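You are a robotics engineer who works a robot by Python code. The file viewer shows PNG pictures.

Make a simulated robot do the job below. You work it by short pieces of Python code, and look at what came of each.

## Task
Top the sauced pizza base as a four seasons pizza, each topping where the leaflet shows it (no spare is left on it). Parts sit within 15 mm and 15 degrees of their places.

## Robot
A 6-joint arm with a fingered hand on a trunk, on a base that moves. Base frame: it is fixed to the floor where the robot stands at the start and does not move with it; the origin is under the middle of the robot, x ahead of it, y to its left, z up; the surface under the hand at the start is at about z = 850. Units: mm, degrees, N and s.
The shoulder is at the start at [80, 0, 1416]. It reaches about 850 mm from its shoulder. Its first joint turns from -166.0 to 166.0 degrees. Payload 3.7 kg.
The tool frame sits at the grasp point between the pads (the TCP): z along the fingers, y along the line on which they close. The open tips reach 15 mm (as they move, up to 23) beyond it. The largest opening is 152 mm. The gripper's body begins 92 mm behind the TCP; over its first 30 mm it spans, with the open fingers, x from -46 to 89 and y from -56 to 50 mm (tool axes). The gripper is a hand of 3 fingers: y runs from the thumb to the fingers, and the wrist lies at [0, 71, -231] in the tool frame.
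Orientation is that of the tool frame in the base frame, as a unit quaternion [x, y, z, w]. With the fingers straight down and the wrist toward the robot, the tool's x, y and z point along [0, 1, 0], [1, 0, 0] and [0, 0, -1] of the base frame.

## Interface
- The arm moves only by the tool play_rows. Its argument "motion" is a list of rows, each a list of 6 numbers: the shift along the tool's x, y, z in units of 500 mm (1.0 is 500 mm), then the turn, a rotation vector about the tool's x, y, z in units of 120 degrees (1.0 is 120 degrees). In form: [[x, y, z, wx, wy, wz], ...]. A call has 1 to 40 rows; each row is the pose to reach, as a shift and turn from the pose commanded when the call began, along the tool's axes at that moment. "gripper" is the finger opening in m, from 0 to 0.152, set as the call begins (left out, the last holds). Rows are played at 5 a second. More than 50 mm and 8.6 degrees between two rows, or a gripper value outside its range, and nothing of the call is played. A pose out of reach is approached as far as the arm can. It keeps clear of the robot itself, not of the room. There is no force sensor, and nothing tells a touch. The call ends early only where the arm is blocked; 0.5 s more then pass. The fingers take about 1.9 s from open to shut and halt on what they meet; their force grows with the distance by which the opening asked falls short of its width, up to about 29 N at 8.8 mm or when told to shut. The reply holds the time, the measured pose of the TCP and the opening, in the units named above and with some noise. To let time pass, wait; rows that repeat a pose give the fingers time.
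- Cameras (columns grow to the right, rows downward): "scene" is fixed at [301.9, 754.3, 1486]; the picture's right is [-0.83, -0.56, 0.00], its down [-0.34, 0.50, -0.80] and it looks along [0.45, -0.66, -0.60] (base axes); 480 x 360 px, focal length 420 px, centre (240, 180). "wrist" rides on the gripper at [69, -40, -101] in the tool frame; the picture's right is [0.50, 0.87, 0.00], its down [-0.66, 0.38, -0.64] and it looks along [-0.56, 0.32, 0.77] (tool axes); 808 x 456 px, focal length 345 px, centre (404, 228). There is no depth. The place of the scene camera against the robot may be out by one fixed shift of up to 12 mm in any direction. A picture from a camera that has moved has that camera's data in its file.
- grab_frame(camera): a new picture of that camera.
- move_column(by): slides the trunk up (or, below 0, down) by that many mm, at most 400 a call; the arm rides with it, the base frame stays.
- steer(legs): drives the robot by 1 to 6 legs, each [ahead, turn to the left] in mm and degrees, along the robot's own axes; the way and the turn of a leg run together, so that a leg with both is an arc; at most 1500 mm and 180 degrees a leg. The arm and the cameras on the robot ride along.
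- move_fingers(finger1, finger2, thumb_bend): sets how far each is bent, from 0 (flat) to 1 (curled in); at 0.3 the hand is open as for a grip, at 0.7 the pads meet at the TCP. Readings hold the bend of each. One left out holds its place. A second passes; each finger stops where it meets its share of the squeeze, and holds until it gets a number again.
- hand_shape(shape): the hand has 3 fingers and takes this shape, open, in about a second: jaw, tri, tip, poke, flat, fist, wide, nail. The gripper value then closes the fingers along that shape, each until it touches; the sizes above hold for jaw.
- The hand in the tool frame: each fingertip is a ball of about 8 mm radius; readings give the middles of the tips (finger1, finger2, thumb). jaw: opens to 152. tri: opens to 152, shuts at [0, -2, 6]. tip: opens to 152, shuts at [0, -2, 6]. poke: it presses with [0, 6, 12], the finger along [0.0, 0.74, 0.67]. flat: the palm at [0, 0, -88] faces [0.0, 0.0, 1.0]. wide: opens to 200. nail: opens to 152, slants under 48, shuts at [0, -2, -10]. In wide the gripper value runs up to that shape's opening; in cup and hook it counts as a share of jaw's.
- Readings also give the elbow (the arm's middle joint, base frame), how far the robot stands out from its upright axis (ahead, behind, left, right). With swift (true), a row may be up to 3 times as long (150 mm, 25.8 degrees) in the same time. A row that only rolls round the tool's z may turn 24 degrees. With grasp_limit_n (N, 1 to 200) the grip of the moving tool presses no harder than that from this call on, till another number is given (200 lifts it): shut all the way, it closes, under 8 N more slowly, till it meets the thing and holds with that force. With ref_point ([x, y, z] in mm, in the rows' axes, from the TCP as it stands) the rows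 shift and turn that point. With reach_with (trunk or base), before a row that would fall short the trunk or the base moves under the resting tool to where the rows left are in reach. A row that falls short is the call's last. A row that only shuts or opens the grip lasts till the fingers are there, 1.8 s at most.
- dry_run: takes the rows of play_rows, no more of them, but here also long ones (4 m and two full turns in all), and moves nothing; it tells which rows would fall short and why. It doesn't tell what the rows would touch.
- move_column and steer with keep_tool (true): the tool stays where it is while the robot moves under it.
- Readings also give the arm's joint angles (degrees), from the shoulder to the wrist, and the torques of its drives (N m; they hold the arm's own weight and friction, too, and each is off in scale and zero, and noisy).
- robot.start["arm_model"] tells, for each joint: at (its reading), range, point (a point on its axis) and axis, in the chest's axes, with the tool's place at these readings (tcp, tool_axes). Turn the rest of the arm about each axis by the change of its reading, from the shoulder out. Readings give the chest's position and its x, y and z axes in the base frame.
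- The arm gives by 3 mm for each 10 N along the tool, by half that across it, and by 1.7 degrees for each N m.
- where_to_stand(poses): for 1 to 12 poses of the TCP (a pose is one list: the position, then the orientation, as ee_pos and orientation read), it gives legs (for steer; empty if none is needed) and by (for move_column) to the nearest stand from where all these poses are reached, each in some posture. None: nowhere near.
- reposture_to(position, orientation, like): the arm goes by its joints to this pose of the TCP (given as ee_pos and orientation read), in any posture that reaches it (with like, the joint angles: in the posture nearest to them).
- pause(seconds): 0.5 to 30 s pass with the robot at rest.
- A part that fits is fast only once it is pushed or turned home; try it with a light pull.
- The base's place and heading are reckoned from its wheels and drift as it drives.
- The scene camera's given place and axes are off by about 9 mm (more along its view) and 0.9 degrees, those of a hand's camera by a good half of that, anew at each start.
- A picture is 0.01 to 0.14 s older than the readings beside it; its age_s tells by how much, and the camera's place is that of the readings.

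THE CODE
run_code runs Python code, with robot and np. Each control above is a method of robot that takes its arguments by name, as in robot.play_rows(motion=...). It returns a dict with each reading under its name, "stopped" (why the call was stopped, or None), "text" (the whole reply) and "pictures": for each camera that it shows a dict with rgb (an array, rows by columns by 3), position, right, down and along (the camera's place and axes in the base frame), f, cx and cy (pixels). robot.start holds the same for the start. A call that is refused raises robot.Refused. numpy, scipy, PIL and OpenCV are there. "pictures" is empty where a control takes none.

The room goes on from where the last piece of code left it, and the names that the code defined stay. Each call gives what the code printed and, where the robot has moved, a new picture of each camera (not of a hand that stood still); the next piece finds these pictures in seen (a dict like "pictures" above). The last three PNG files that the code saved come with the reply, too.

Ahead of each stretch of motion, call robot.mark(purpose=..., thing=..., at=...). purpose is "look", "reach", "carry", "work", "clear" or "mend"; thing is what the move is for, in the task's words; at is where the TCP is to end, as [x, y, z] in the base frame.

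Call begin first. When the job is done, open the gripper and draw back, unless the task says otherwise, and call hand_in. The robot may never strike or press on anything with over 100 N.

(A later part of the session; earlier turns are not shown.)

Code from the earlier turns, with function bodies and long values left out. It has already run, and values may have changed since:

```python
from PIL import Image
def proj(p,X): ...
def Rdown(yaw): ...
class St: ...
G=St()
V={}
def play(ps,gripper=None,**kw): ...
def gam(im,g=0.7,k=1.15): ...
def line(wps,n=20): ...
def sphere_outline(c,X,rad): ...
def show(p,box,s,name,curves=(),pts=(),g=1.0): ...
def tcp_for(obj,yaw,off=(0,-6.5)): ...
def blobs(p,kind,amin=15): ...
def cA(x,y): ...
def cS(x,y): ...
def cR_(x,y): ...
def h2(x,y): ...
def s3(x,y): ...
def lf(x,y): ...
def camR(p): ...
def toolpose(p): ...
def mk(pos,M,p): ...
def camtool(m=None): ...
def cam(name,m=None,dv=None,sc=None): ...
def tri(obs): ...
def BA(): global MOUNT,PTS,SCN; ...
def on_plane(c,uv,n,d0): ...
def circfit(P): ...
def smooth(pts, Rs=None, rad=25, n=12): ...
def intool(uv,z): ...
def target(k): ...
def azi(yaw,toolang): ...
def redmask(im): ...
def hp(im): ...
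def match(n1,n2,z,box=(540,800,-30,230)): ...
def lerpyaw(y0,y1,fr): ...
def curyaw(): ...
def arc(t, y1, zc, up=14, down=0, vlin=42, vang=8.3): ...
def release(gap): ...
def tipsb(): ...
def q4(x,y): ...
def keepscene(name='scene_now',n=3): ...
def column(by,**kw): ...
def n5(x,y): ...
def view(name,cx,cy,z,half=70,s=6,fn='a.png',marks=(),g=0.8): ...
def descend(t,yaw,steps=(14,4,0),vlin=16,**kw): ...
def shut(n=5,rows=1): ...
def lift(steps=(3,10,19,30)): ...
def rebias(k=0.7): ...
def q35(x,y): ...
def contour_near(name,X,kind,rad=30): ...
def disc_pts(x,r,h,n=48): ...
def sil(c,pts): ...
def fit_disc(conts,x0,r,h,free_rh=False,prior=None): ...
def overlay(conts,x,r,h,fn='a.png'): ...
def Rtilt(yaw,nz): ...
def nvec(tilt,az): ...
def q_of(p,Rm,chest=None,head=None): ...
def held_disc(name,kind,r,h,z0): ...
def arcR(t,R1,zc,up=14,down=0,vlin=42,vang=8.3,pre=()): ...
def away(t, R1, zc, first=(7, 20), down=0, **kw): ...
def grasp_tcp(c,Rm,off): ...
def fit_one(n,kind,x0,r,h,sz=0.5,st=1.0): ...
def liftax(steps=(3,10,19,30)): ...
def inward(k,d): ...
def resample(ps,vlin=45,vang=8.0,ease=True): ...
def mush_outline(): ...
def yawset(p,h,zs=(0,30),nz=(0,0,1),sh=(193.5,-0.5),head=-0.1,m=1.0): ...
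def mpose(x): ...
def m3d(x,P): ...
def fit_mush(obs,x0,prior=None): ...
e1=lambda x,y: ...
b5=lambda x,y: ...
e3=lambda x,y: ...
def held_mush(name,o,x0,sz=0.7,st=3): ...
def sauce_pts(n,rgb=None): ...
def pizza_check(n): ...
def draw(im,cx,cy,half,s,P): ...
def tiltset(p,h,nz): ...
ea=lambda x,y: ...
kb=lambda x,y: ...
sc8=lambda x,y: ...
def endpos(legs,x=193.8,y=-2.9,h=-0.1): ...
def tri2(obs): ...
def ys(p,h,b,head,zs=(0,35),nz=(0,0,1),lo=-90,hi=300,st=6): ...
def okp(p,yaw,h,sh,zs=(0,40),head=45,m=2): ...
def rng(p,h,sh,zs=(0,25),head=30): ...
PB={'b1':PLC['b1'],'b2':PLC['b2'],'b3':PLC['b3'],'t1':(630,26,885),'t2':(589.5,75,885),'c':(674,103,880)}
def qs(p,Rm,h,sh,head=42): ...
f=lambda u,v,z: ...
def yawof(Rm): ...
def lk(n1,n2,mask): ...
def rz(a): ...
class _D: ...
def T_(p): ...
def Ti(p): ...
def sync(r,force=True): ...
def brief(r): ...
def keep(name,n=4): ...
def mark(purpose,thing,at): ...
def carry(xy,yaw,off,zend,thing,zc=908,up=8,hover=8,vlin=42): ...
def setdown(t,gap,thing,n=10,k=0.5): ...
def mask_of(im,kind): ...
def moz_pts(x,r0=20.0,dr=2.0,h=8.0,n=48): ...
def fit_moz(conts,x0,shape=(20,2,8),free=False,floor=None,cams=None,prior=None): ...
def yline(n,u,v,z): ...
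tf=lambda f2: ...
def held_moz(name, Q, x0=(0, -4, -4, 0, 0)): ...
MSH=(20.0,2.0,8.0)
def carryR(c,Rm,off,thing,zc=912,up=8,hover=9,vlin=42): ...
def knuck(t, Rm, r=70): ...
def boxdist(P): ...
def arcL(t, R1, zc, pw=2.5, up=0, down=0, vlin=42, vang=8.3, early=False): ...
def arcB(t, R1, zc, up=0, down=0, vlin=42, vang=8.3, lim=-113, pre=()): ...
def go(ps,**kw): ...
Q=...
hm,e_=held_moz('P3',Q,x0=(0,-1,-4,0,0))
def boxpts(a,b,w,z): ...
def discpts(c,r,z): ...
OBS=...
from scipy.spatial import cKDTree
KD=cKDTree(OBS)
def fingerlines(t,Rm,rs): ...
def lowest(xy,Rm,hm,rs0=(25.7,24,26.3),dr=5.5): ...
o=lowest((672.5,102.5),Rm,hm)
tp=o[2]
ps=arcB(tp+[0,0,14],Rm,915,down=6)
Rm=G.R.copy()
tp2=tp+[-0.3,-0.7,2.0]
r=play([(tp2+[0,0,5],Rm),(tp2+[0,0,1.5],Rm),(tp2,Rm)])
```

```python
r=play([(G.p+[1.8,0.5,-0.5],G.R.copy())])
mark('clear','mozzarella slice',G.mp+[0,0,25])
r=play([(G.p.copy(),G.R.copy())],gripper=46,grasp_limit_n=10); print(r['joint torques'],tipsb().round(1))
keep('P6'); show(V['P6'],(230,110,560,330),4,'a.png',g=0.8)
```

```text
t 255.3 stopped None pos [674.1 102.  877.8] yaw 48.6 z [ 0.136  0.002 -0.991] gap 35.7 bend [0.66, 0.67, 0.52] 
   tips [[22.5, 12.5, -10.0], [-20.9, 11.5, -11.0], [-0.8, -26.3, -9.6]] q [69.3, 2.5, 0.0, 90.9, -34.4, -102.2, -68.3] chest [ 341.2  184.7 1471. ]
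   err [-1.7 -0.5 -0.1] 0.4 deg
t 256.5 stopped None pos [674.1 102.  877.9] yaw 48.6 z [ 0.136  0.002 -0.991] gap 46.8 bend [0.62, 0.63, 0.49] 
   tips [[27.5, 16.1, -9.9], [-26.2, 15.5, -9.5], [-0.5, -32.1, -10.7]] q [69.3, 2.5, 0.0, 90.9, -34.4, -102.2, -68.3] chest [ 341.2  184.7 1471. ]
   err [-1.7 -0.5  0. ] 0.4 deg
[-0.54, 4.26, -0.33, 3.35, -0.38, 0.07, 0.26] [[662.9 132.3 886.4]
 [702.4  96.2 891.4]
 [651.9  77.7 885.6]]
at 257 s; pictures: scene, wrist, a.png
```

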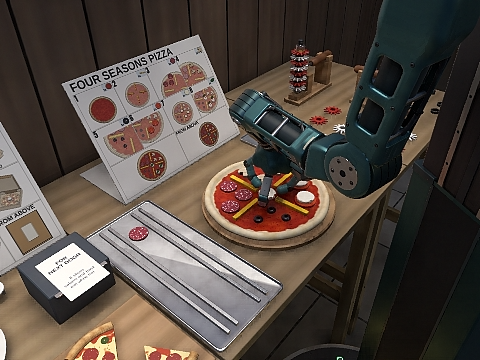

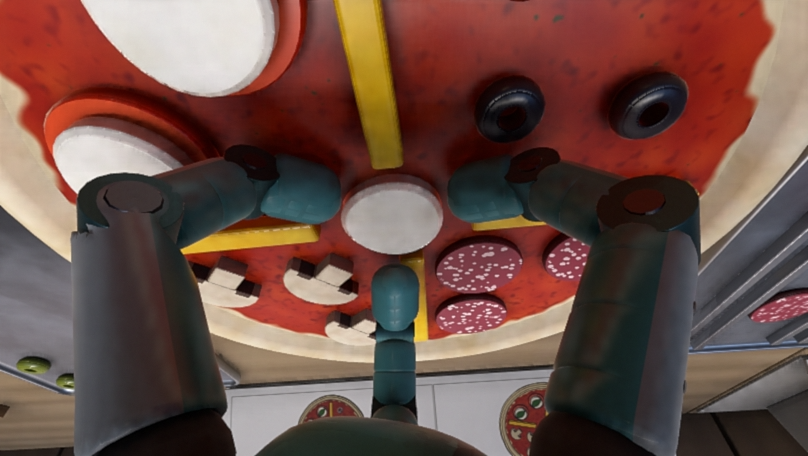

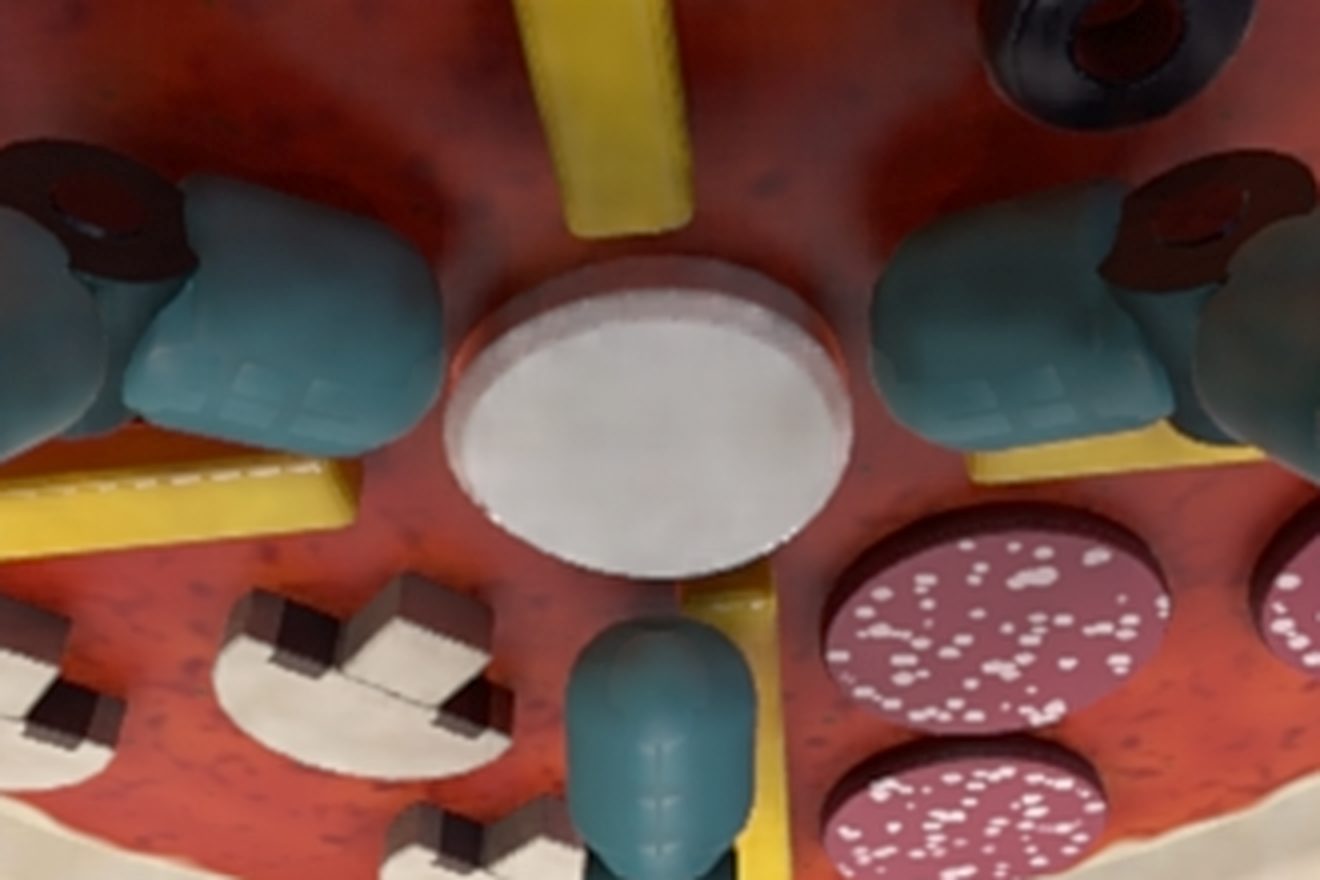

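```python
for k,yw in (('b3',53),('b2',106),('t2',99),('t1',99),('c',99)):
    print(k,q_of(np.array(PB[k],float),Rdown(yw)),q_of(np.array(PB[k],float)+[0,0,35],Rdown(yw)))
best={}
for k,X in (('b1',(774.5,-137,856)),('b2',(651.5,-174.5,856)),('b3',(530,-101,863))):
    L=[]
    for n in V:
        if n.startswith('scene') or n in('start','drive','leaf1'): continue
        c_=cam(n); d_=(np.array(X)-c_['position'])@c_['along']
        if d_<50: continue
        u,v=proj(c_,X)
        if 30<u<780 and 25<v<430 and mask_of(V[n]['rgb'],'green')[int(v)-3:int(v)+4,int(u)-3:int(u)+4].mean()>0.8:
            dd=np.array(X)-c_['position']; L.append((round(np.linalg.norm(dd)**2/abs(dd[2])),n))
    best[k]=[n for _,n in sorted(L)[:4]]; print(k,sorted(L)[:6])
rows_=[]
for k,X in (('b1',(774.5,-137,856)),('b2',(651.5,-174.5,856)),('b3',(530,-101,863))):
    ims=[view(n,X[0],X[1],X[2],half=30,s=6,fn=None) for n in (best[k]*4)[:4]]; rows_.append(np.hstack(ims))
Image.fromarray(np.vstack(rows_)).save('a.png')
```

```text
b3 [110.0, 9.0, 78.0, -39.0, -74.0, -104.0] [110.0, 8.0, 87.0, -37.0, -81.0, -109.0]
b2 [108.0, 27.0, 49.0, -19.0, -39.0, -151.0] [108.0, 24.0, 62.0, -16.0, -48.0, -155.0]
t2 [81.0, -14.0, 108.0, -33.0, -70.0, -123.0] [81.0, -14.0, 116.0, -32.0, -77.0, -127.0]
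t1 [86.0, -4.0, 99.0, -31.0, -69.0, -128.0] [86.0, -4.0, 106.0, -29.0, -75.0, -132.0]
c [68.0, -3.0, 96.0, -37.0, -78.0, -111.0] [68.0, -3.0, 104.0, -36.0, -84.0, -116.0]
b1 [(182, 'F3'), (183, 'F1'), (211, 'H2'), (217, 'H1'), (219, 'H3'), (304, 'G3')]
b2 [(379, 'L'), (382, 'K'), (392, 'S'), (400, 'Q'), (404, 'M'), (404, 'N')]
b3 [(262, 'R'), (264, 'O'), (264, 'P'), (264, 'P2'), (363, 'H1')]
at 257 s; pictures: a.png
```

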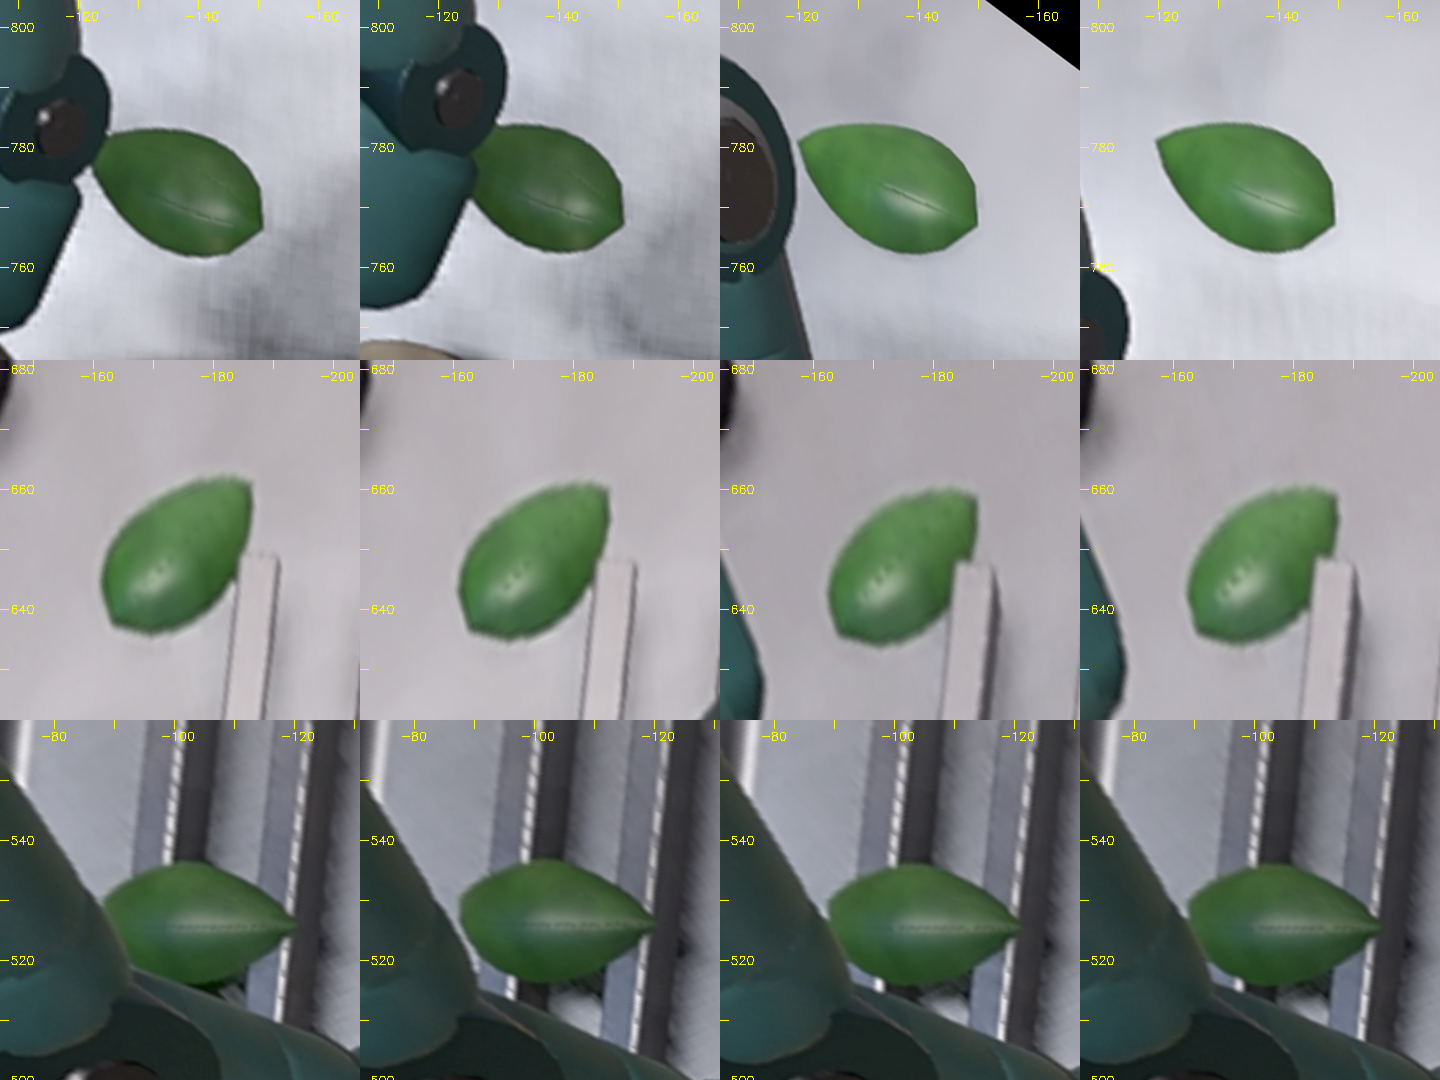

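```python
mark('clear','mozzarella slice',G.mp+[0,0,26]); r=lift((3,11,24))
keep('P7')
rebias(0.6)
Rg=Rdown(53); tg=np.array([528,-102,861.])
mark('reach','basil leaf',tg)
ps=arcB(tg+[0,0,30],Rg,915,down=6)
r=go(ps,gripper=36)
keep('Q1')
view('P7',660,85,882,half=100,s=5,fn='a.png',marks=[(*target('c'),20)]);
view('Q1',528,-102,863,half=40,s=10,fn='b.png',marks=[(528,-102)]);
```

```text
t 257.5 stopped None pos [674.9 101.4 900. ] yaw 48.5 z [ 0.138  0.001 -0.99 ] gap 47.3 bend [0.62, 0.62, 0.49] 
   tips [[27.5, 16.1, -9.9], [-26.6, 16.4, -10.6], [-0.5, -32.1, -10.7]] q [69.4, 2.5, 0.0, 95.8, -35.1, -106.2, -71.2] chest [ 341.2  184.6 1471. ]
   err [-0.9 -1.1 -1.9] 0.3 deg
bump 0 rows 8
t 259.4 stopped None pos [ 527.2 -102.9  890.2] yaw 53.3 z [ 0.001  0.004 -1.   ] gap 36.3 bend [0.66, 0.66, 0.52] 
   tips [[22.2, 13.2, -9.0], [-23.7, 13.6, -9.9], [0.0, -25.7, -10.3]] q [110.9, 7.8, 0.0, 86.2, -37.0, -79.4, -109.8] chest [ 341.3  185.  1471. ]
   err [-0.8 -0.9 -0.8] 0.3 deg
at 259 s; pictures: scene, wrist, a.png, b.png
```

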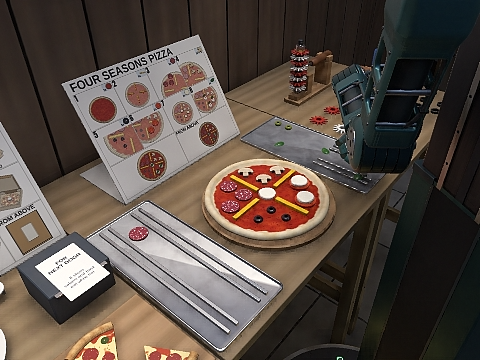

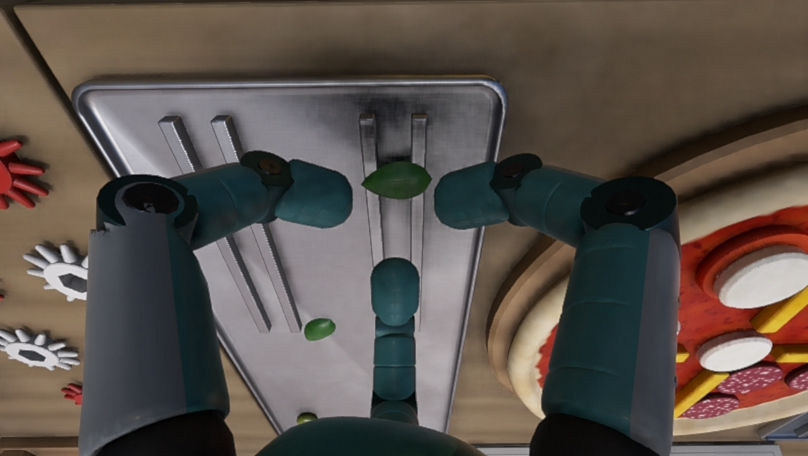

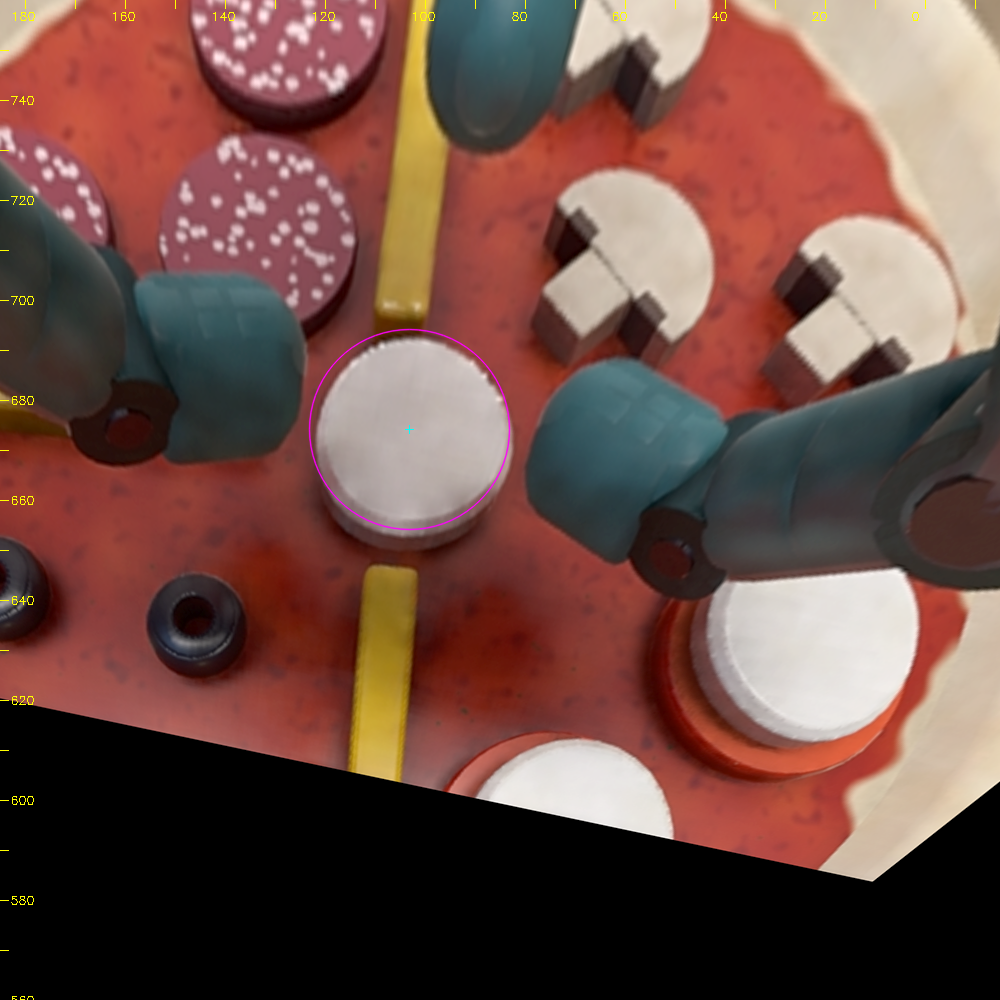

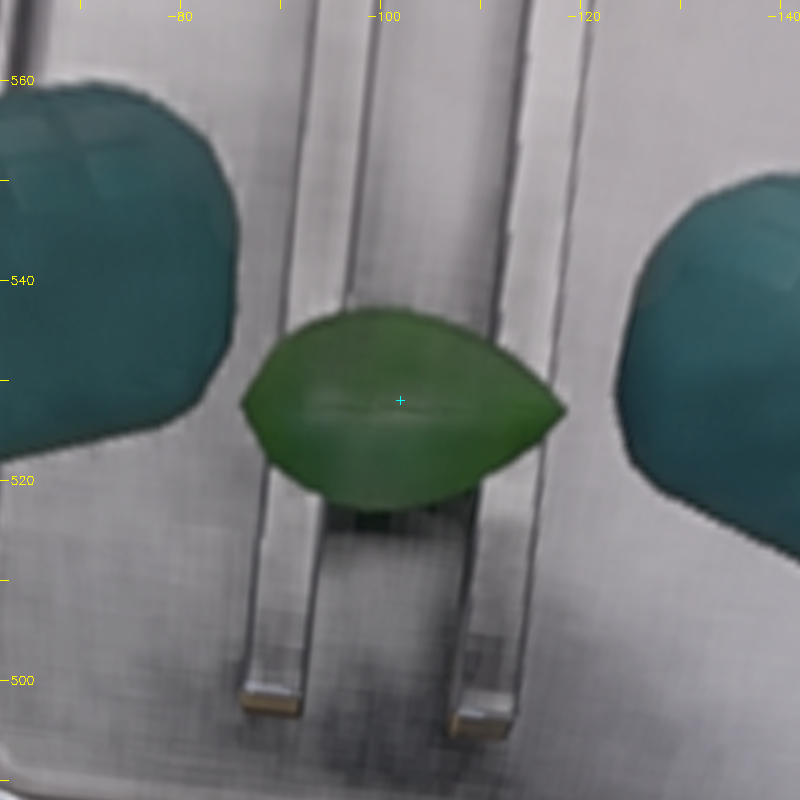

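```python
rebias(0.6); Rg=Rdown(58); tg=np.array([527.5,-101.7,861.0])
r=go([(tg+[0,0,14],Rg),(tg+[0,0,5],Rg),(tg+[0,0,1.5],Rg),(tg,Rg)]); print(tipsb().round(1),r['joint torques'])
keep('Q2'); show(V['Q2'],(290,140,500,310),6,'a.png',g=0.7)
view('Q2',528,-102,863,half=40,s=10,fn='b.png',marks=[(527.2,-102.3)]+[(*p[:2],9) for p in tipsb()]);
```

```text
t 260.5 stopped None pos [ 529.2 -100.5  862.5] yaw 58.1 z [ 0.002  0.006 -1.   ] gap 36.3 bend [0.66, 0.66, 0.52] 
   tips [[22.2, 13.2, -9.0], [-23.7, 13.6, -9.9], [0.0, -25.7, -10.3]] q [110.8, 7.4, 0.0, 80.7, -36.9, -71.8, -110.2] chest [ 341.3  184.6 1471. ]
   err [1.7 1.2 1.5] 0.4 deg
[[ 517.3  -77.6  871.6]
 [ 556.5 -101.6  872.4]
 [ 515.6 -122.4  872.7]] [-0.08, 6.46, -0.78, 4.49, -0.54, 0.48, 0.23]
at 260 s; pictures: scene, wrist, a.png, b.png
```

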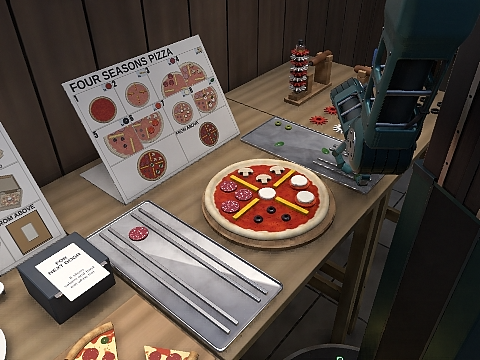

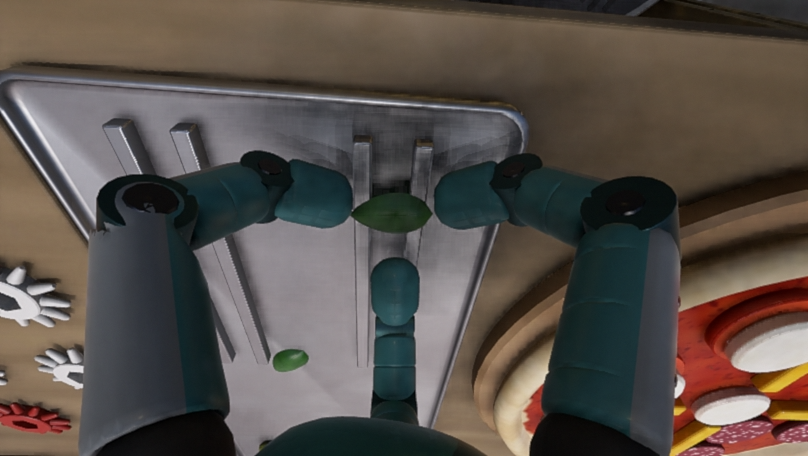

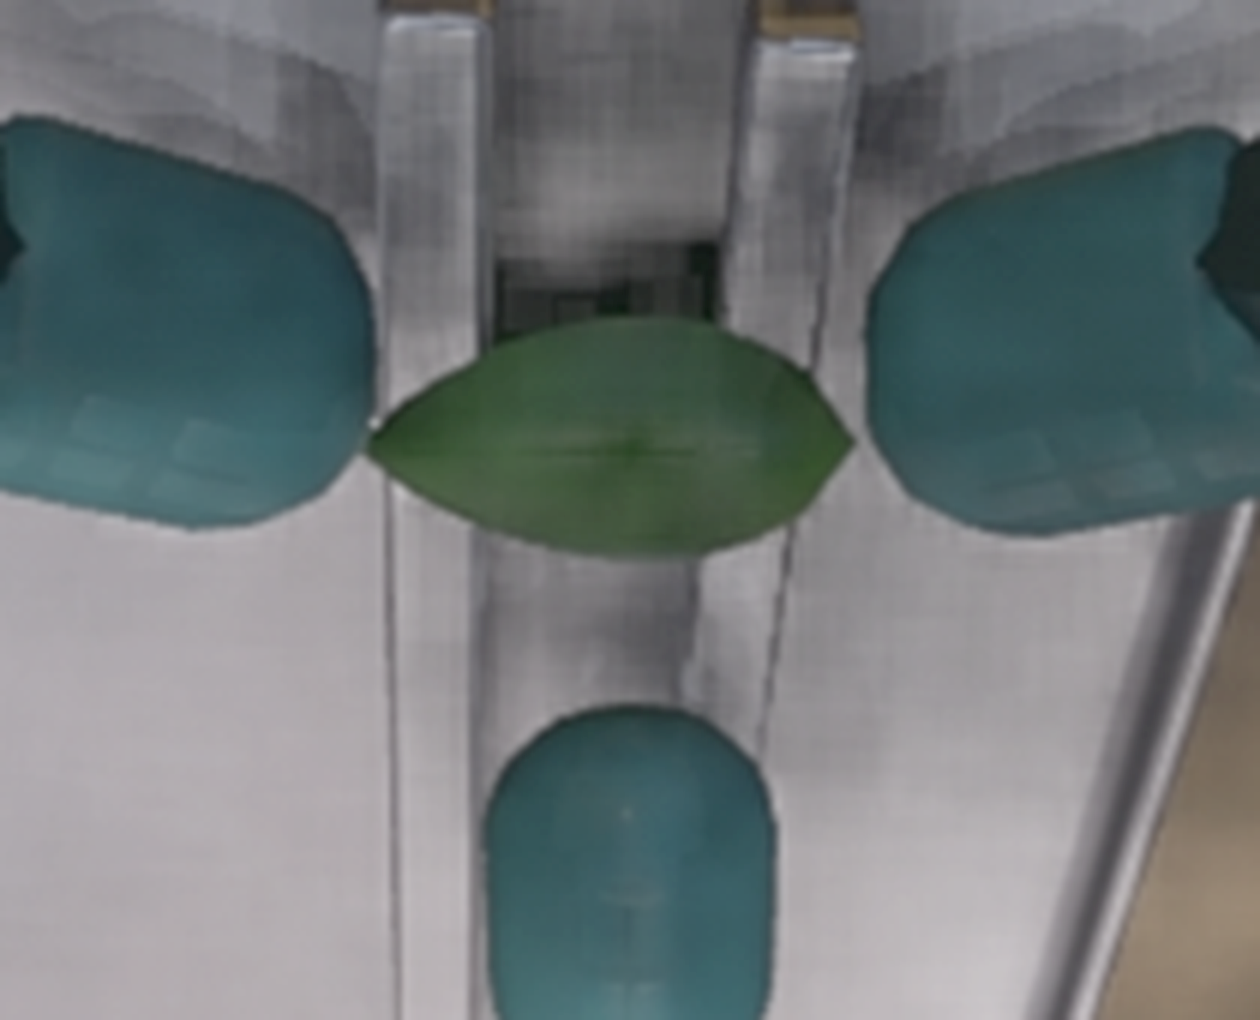

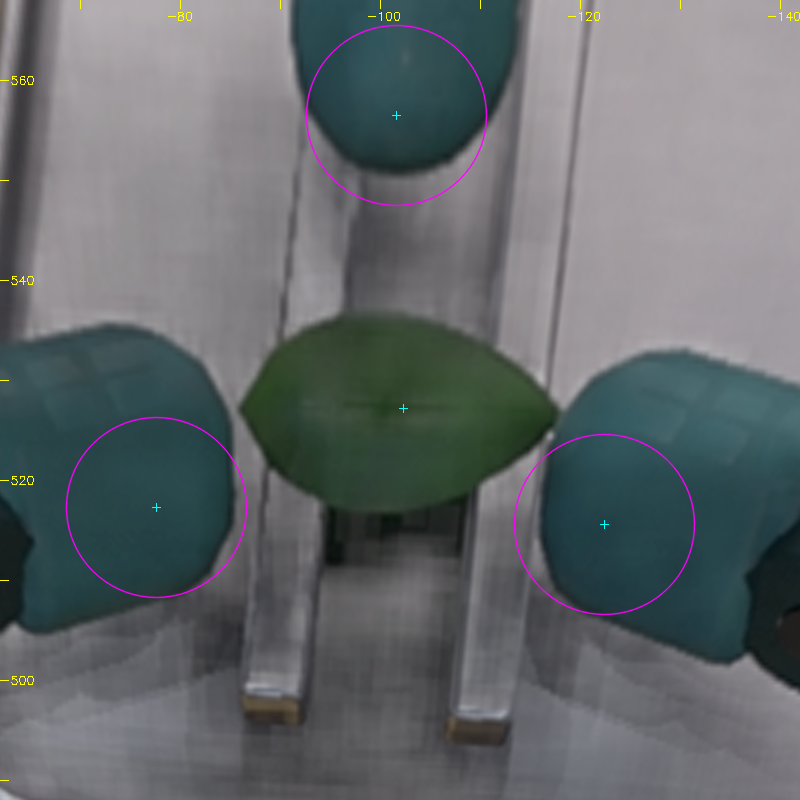

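```python
r=play([(G.p+[-1.2,-1.0,-1.8],G.R.copy())]); print(tipsb().round(1),r['joint torques'])
r=shut(5); print(tipsb().round(1),r['joint torques'])
keep('Q3'); show(V['Q3'],(290,140,500,310),6,'a.png',g=0.7)
```

```text
t 260.9 stopped None pos [ 527.9 -102.2  860.1] yaw 58.1 z [ 0.002  0.006 -1.   ] gap 36.3 bend [0.66, 0.66, 0.52] 
   tips [[22.2, 13.2, -9.0], [-23.7, 13.6, -9.9], [0.0, -25.7, -10.3]] q [111.2, 7.5, 0.0, 80.1, -36.9, -71.2, -110.1] chest [ 341.2  184.5 1471. ]
   err [1.6 0.5 0.9] 0.4 deg
[[ 516.   -79.3  869.2]
 [ 555.2 -103.2  870. ]
 [ 514.3 -124.   870.3]] [0.16, 6.36, -0.3, 4.18, -0.49, 0.52, 0.12]
t 262.6 stopped None pos [ 526.8 -103.8  861.4] yaw 58.1 z [ 0.003  0.003 -1.   ] gap 8.0 bend [0.72, 0.71, 0.89] 
   tips [[12.6, 6.5, -9.7], [-14.7, 7.9, -10.0], [0.1, -7.5, -11.2]] q [111.2, 7.5, 0.0, 80.3, -36.9, -71.3, -110.2] chest [ 341.   184.5 1471.1]
   err [ 0.5 -1.1  2.2] 0.3 deg
[[ 519.5  -91.6  871.1]
 [ 543.5 -104.9  871.4]
 [ 522.7 -110.1  872.6]] [-0.97, 4.8, -0.03, 2.92, -0.26, 0.15, 0.08]
at 263 s; pictures: scene, wrist, a.png
```

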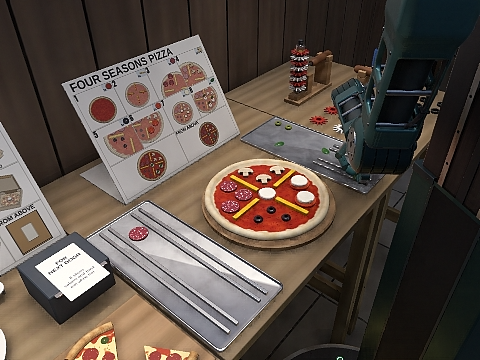

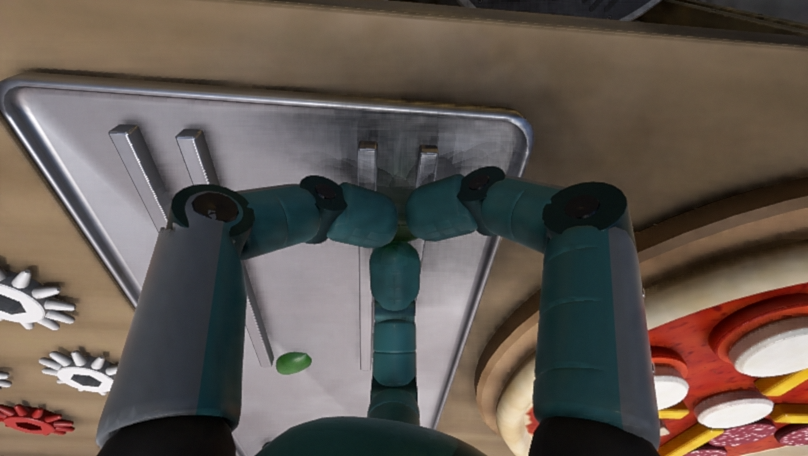

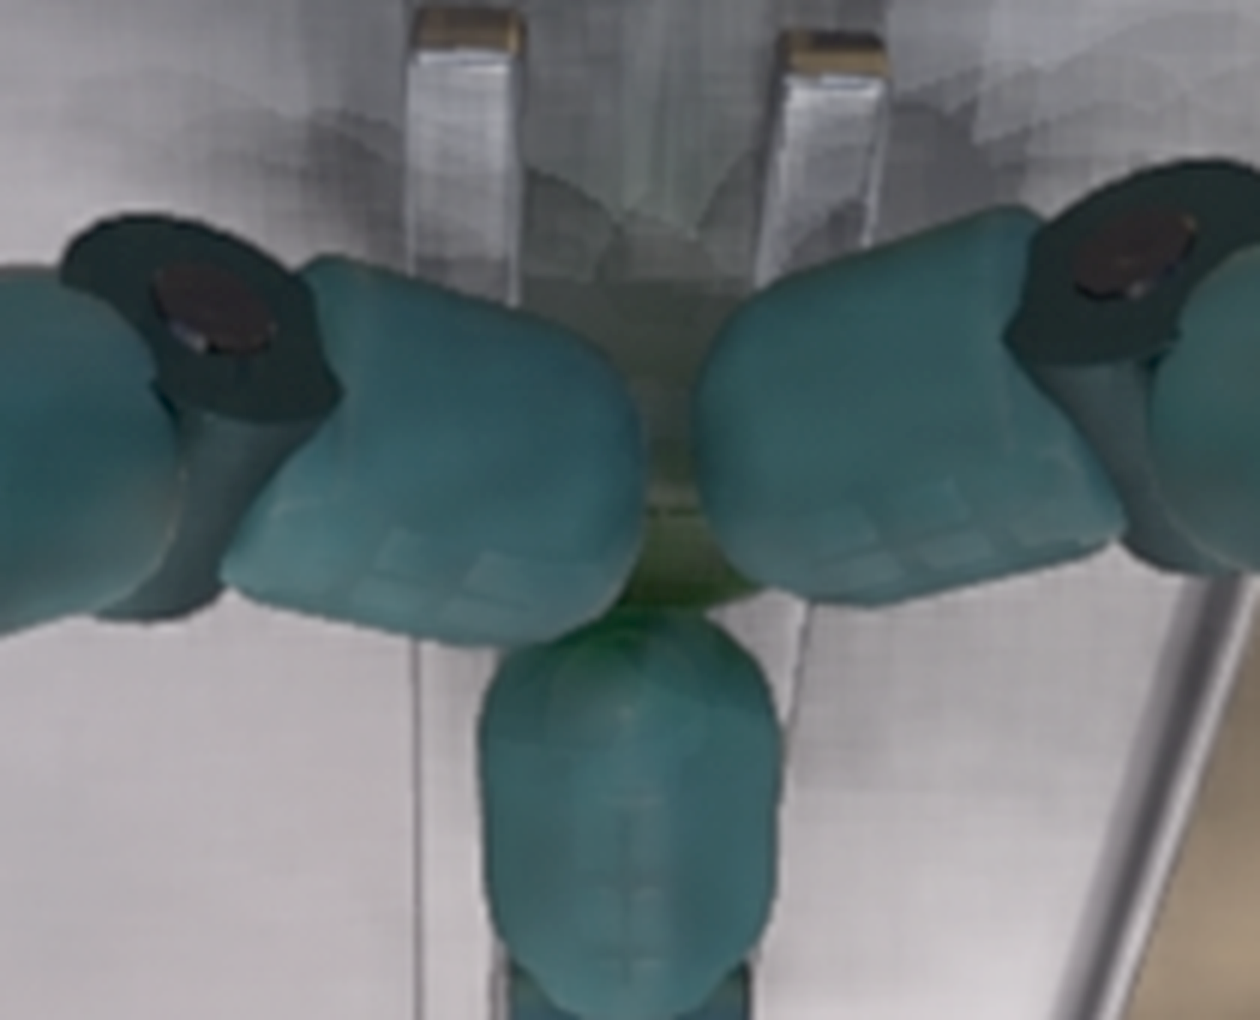

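```python
mark('mend','basil leaf',G.mp+[0,0,5])
r=lift((3,7))
keep('Q4')
show(V['Q4'],(290,140,500,310),6,'a.png',g=0.7)
show(V['Q3'],(262,338,326,386),14,'b.png',g=0.8)
```

```text
t 263.5 stopped None pos [ 526.4 -100.6  867.7] yaw 58.1 z [ 0.002  0.006 -1.   ] gap 0.0 bend [0.74, 0.73, 0.87] 
   tips [[8.4, 5.6, -9.2], [-9.4, 5.7, -10.1], [0.1, -6.0, -8.3]] q [111.2, 7.2, 0.0, 82.1, -36.6, -72.5, -111.1] chest [ 341.2  184.8 1471. ]
   err [0.1 2.1 1.5] 0.4 deg
at 264 s; pictures: scene, wrist, a.png, b.png
```

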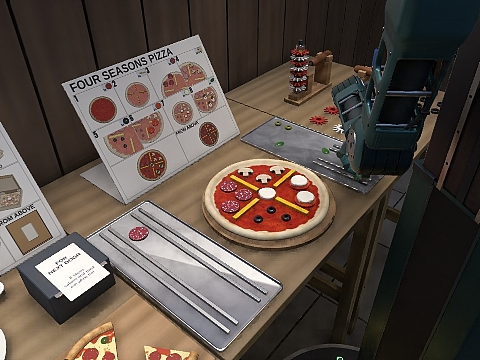

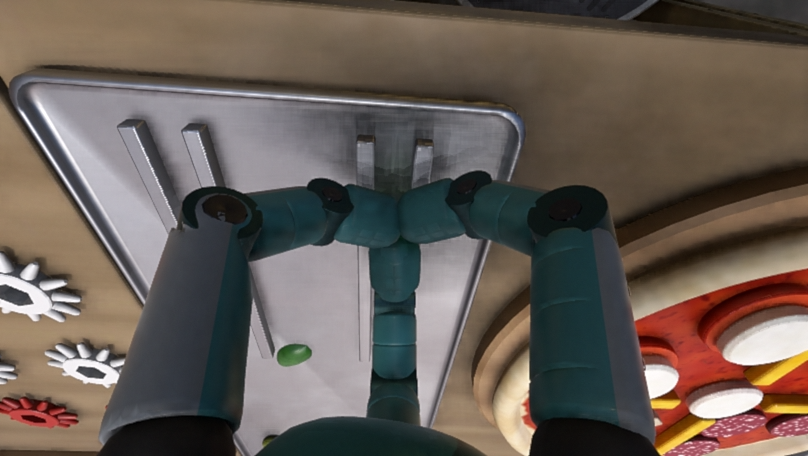

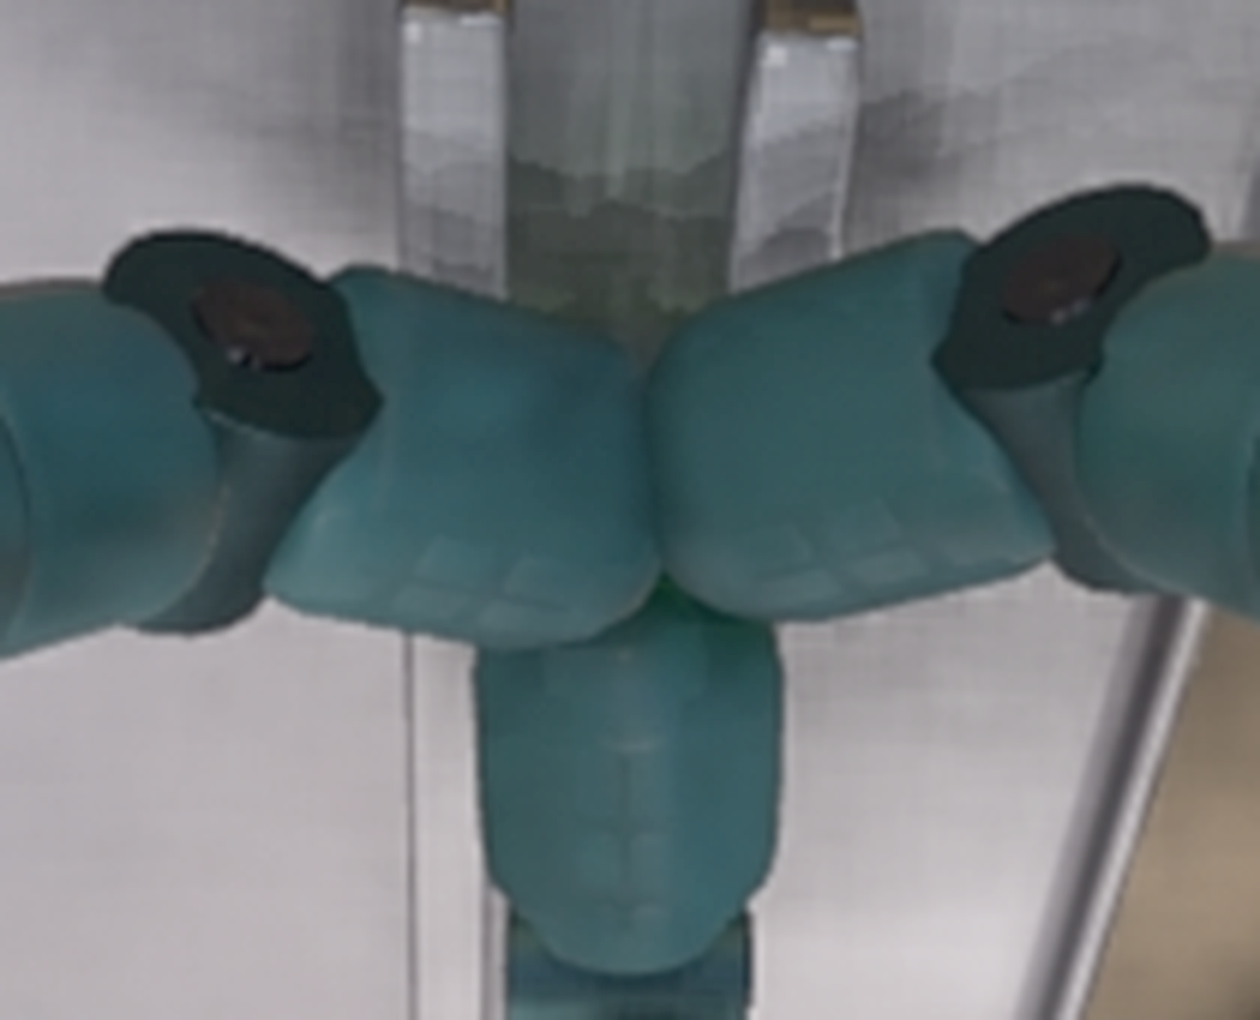

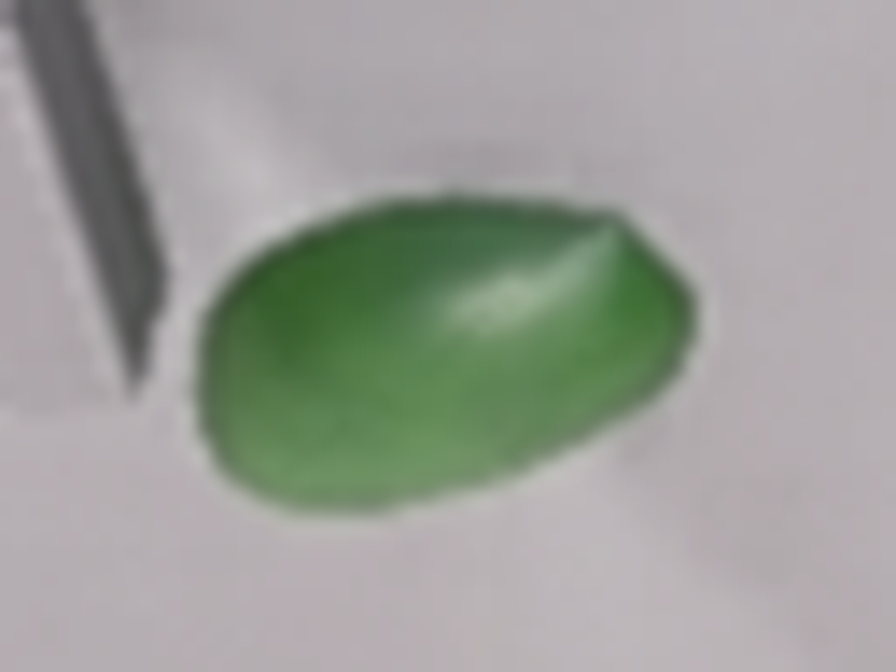

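```python
r=play([(G.p.copy(),G.R.copy())],gripper=36,grasp_limit_n=10)
keep('Q5')
view('Q5',528,-102,862,half=40,s=10,fn='a.png',marks=[(527.2,-102.3)]);
ims=[view(n,570,-150,860,half=100,s=3.3,fn=None) for n in ('Q5','G2','H2','O','L','Q1')]
Image.fromarray(np.vstack([np.hstack(ims[:3]),np.hstack(ims[3:])])).save('b.png')
```

```text
t 264.7 stopped None pos [ 526.5 -100.9  867.6] yaw 58.1 z [ 0.002  0.006 -1.   ] gap 34.7 bend [0.66, 0.66, 0.52] 
   tips [[22.8, 13.1, -9.4], [-22.4, 13.1, -10.7], [0.0, -25.8, -10.0]] q [111.2, 7.2, 0.0, 82.1, -36.6, -72.5, -111.1] chest [ 341.2  184.6 1471. ]
   err [0.2 1.8 1.4] 0.4 deg
at 265 s; pictures: scene, wrist, a.png, b.png
```

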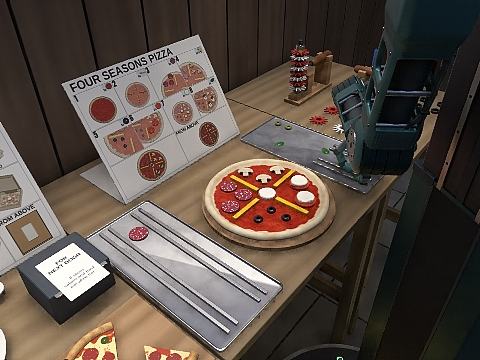

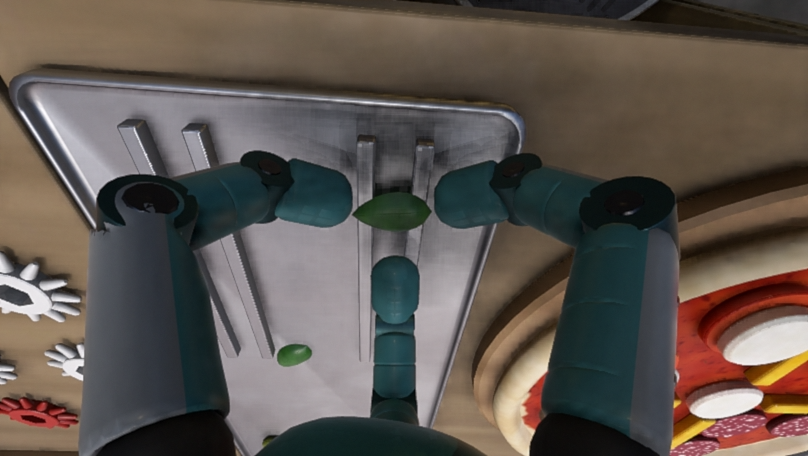

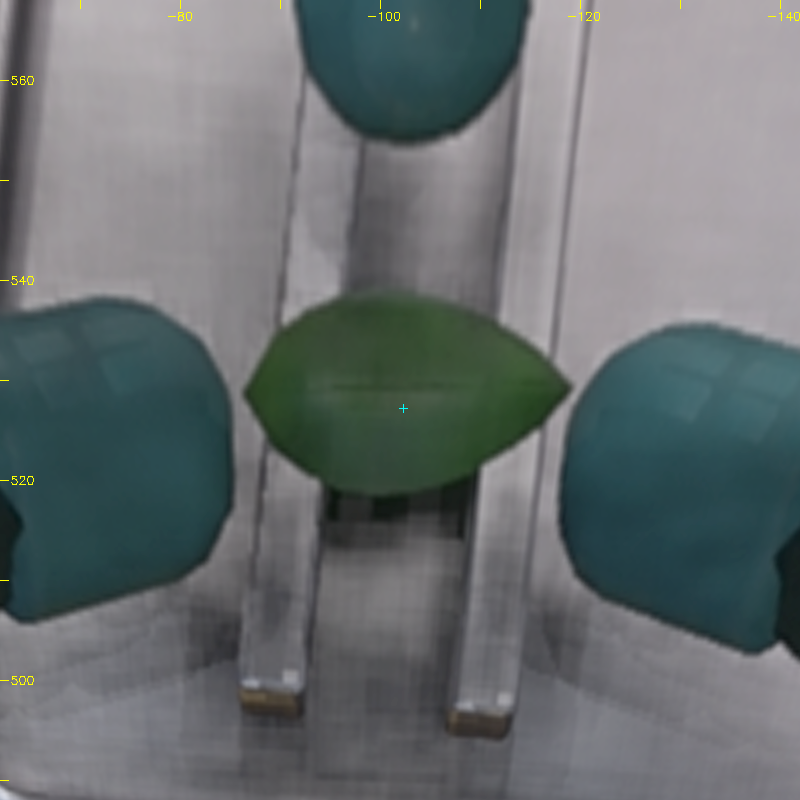

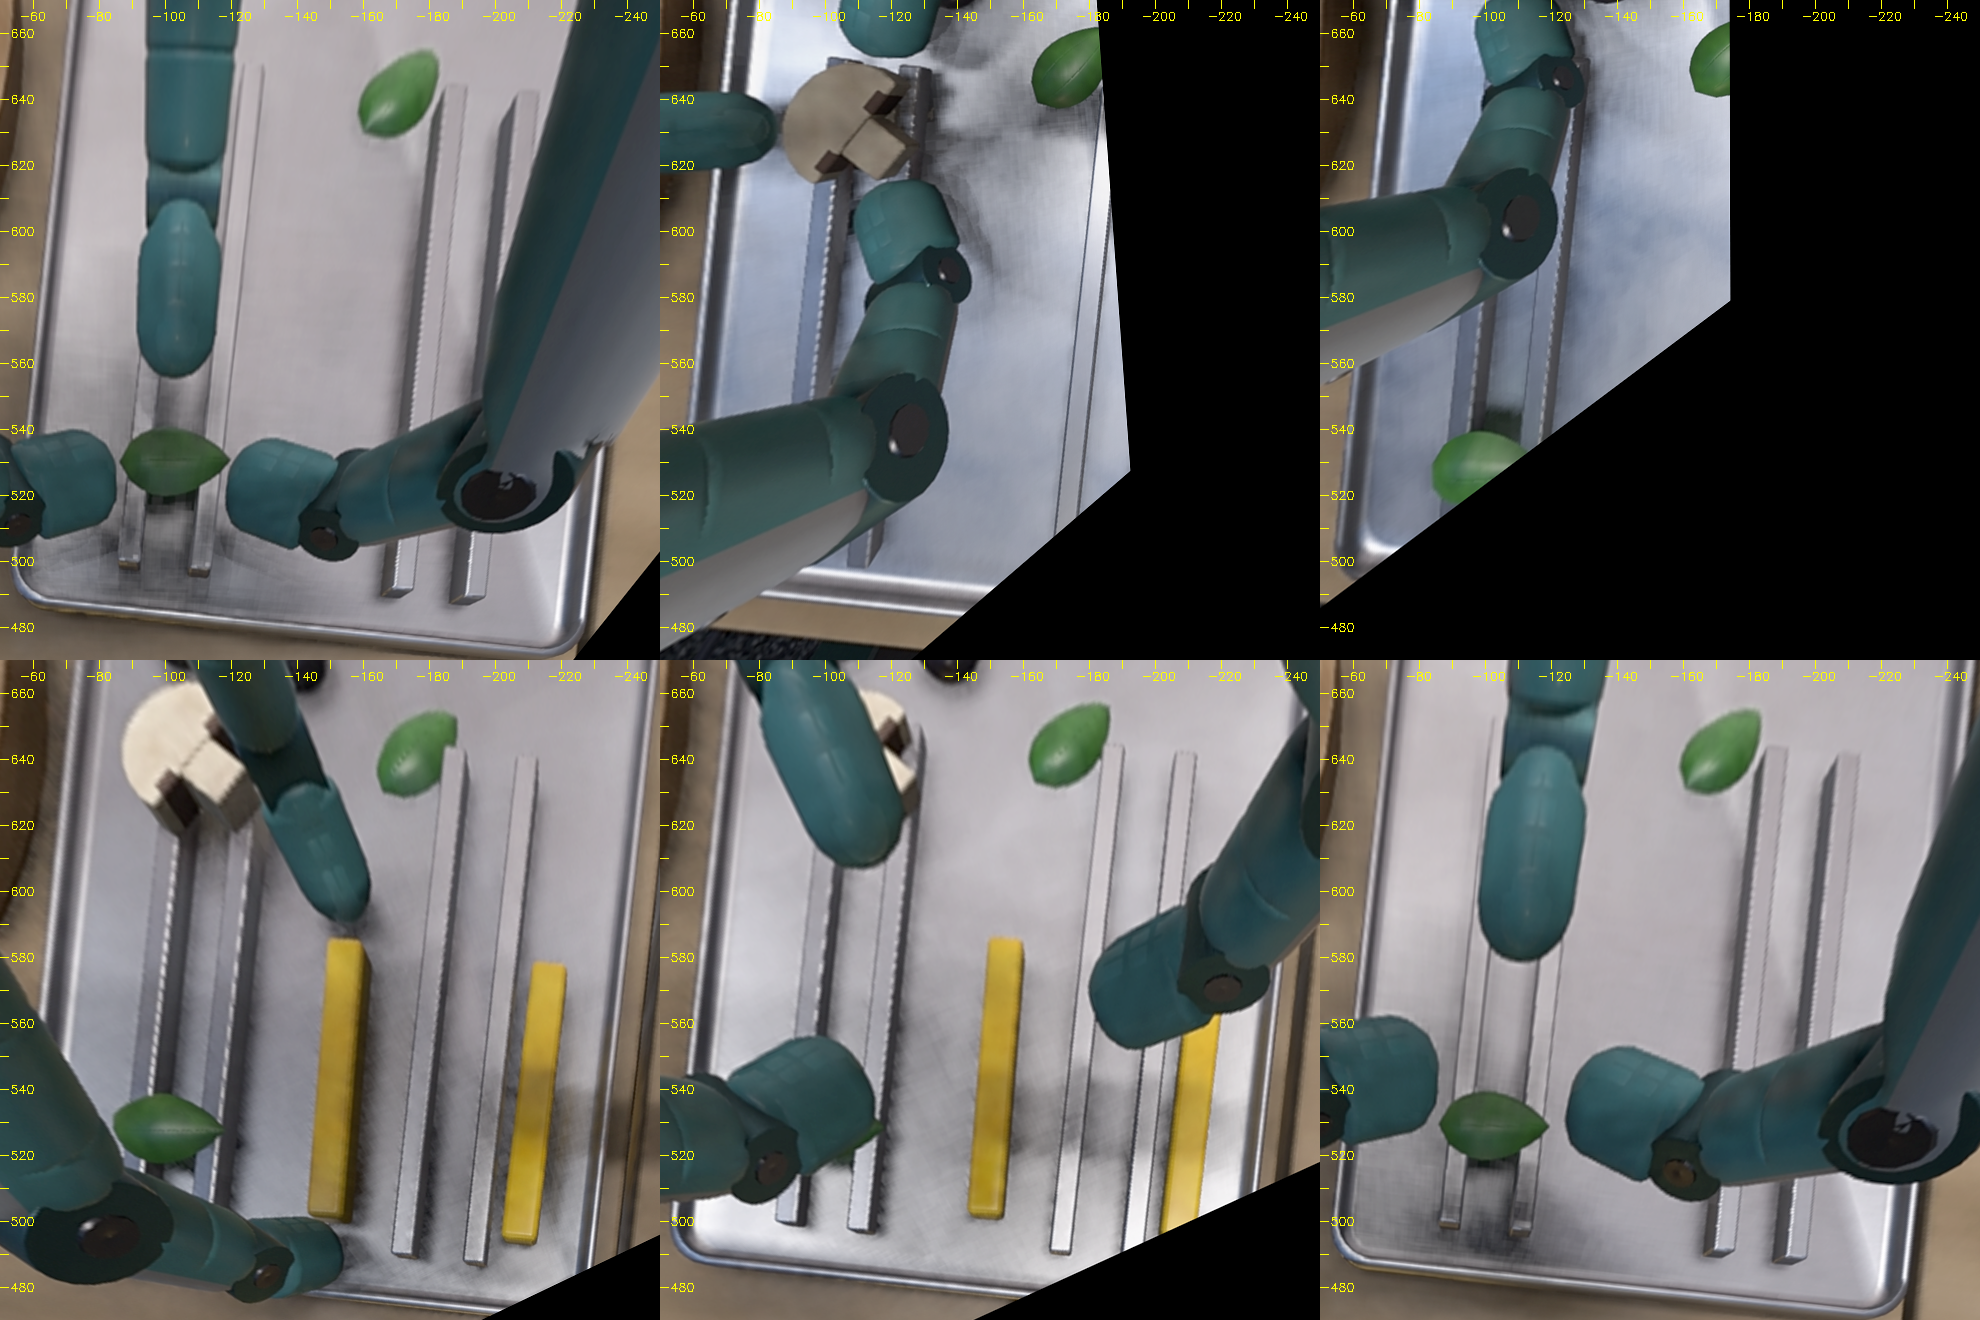

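```python
rebias(0.6); Rg=Rdown(24); tg=np.array([530.2,-93.6,856.8])
mark('mend','basil leaf',tg)
ps=resample(line([(tg+[0,0,10.5],Rg)]),20,8.3)
r=go(ps,gripper=32); print(tipsb().round(1))
keep('Q6')
view('Q6',528,-100,861.3,half=40,s=10,fn='a.png',marks=[(529.5,-102.8)]+[(*p[:2],8) for p in tipsb()]);
```

```text
t 266.3 stopped None pos [531.5 -95.1 867.5] yaw 24.0 z [ 0.002 -0.001 -1.   ] gap 31.7 bend [0.67, 0.67, 0.53] 
   tips [[21.0, 12.6, -10.2], [-20.7, 12.1, -9.7], [0.3, -24.5, -9.9]] q [108.9, 13.6, 0.0, 73.2, -39.4, -93.4, -80.9] chest [ 341.3  184.4 1471. ]
   err [ 1.3 -1.5  0.2] 0.1 deg
[[ 534.4  -70.8  877.7]
 [ 550.9 -109.1  877.2]
 [ 508.9 -104.8  877.4]]
at 266 s; pictures: scene, wrist, a.png
```

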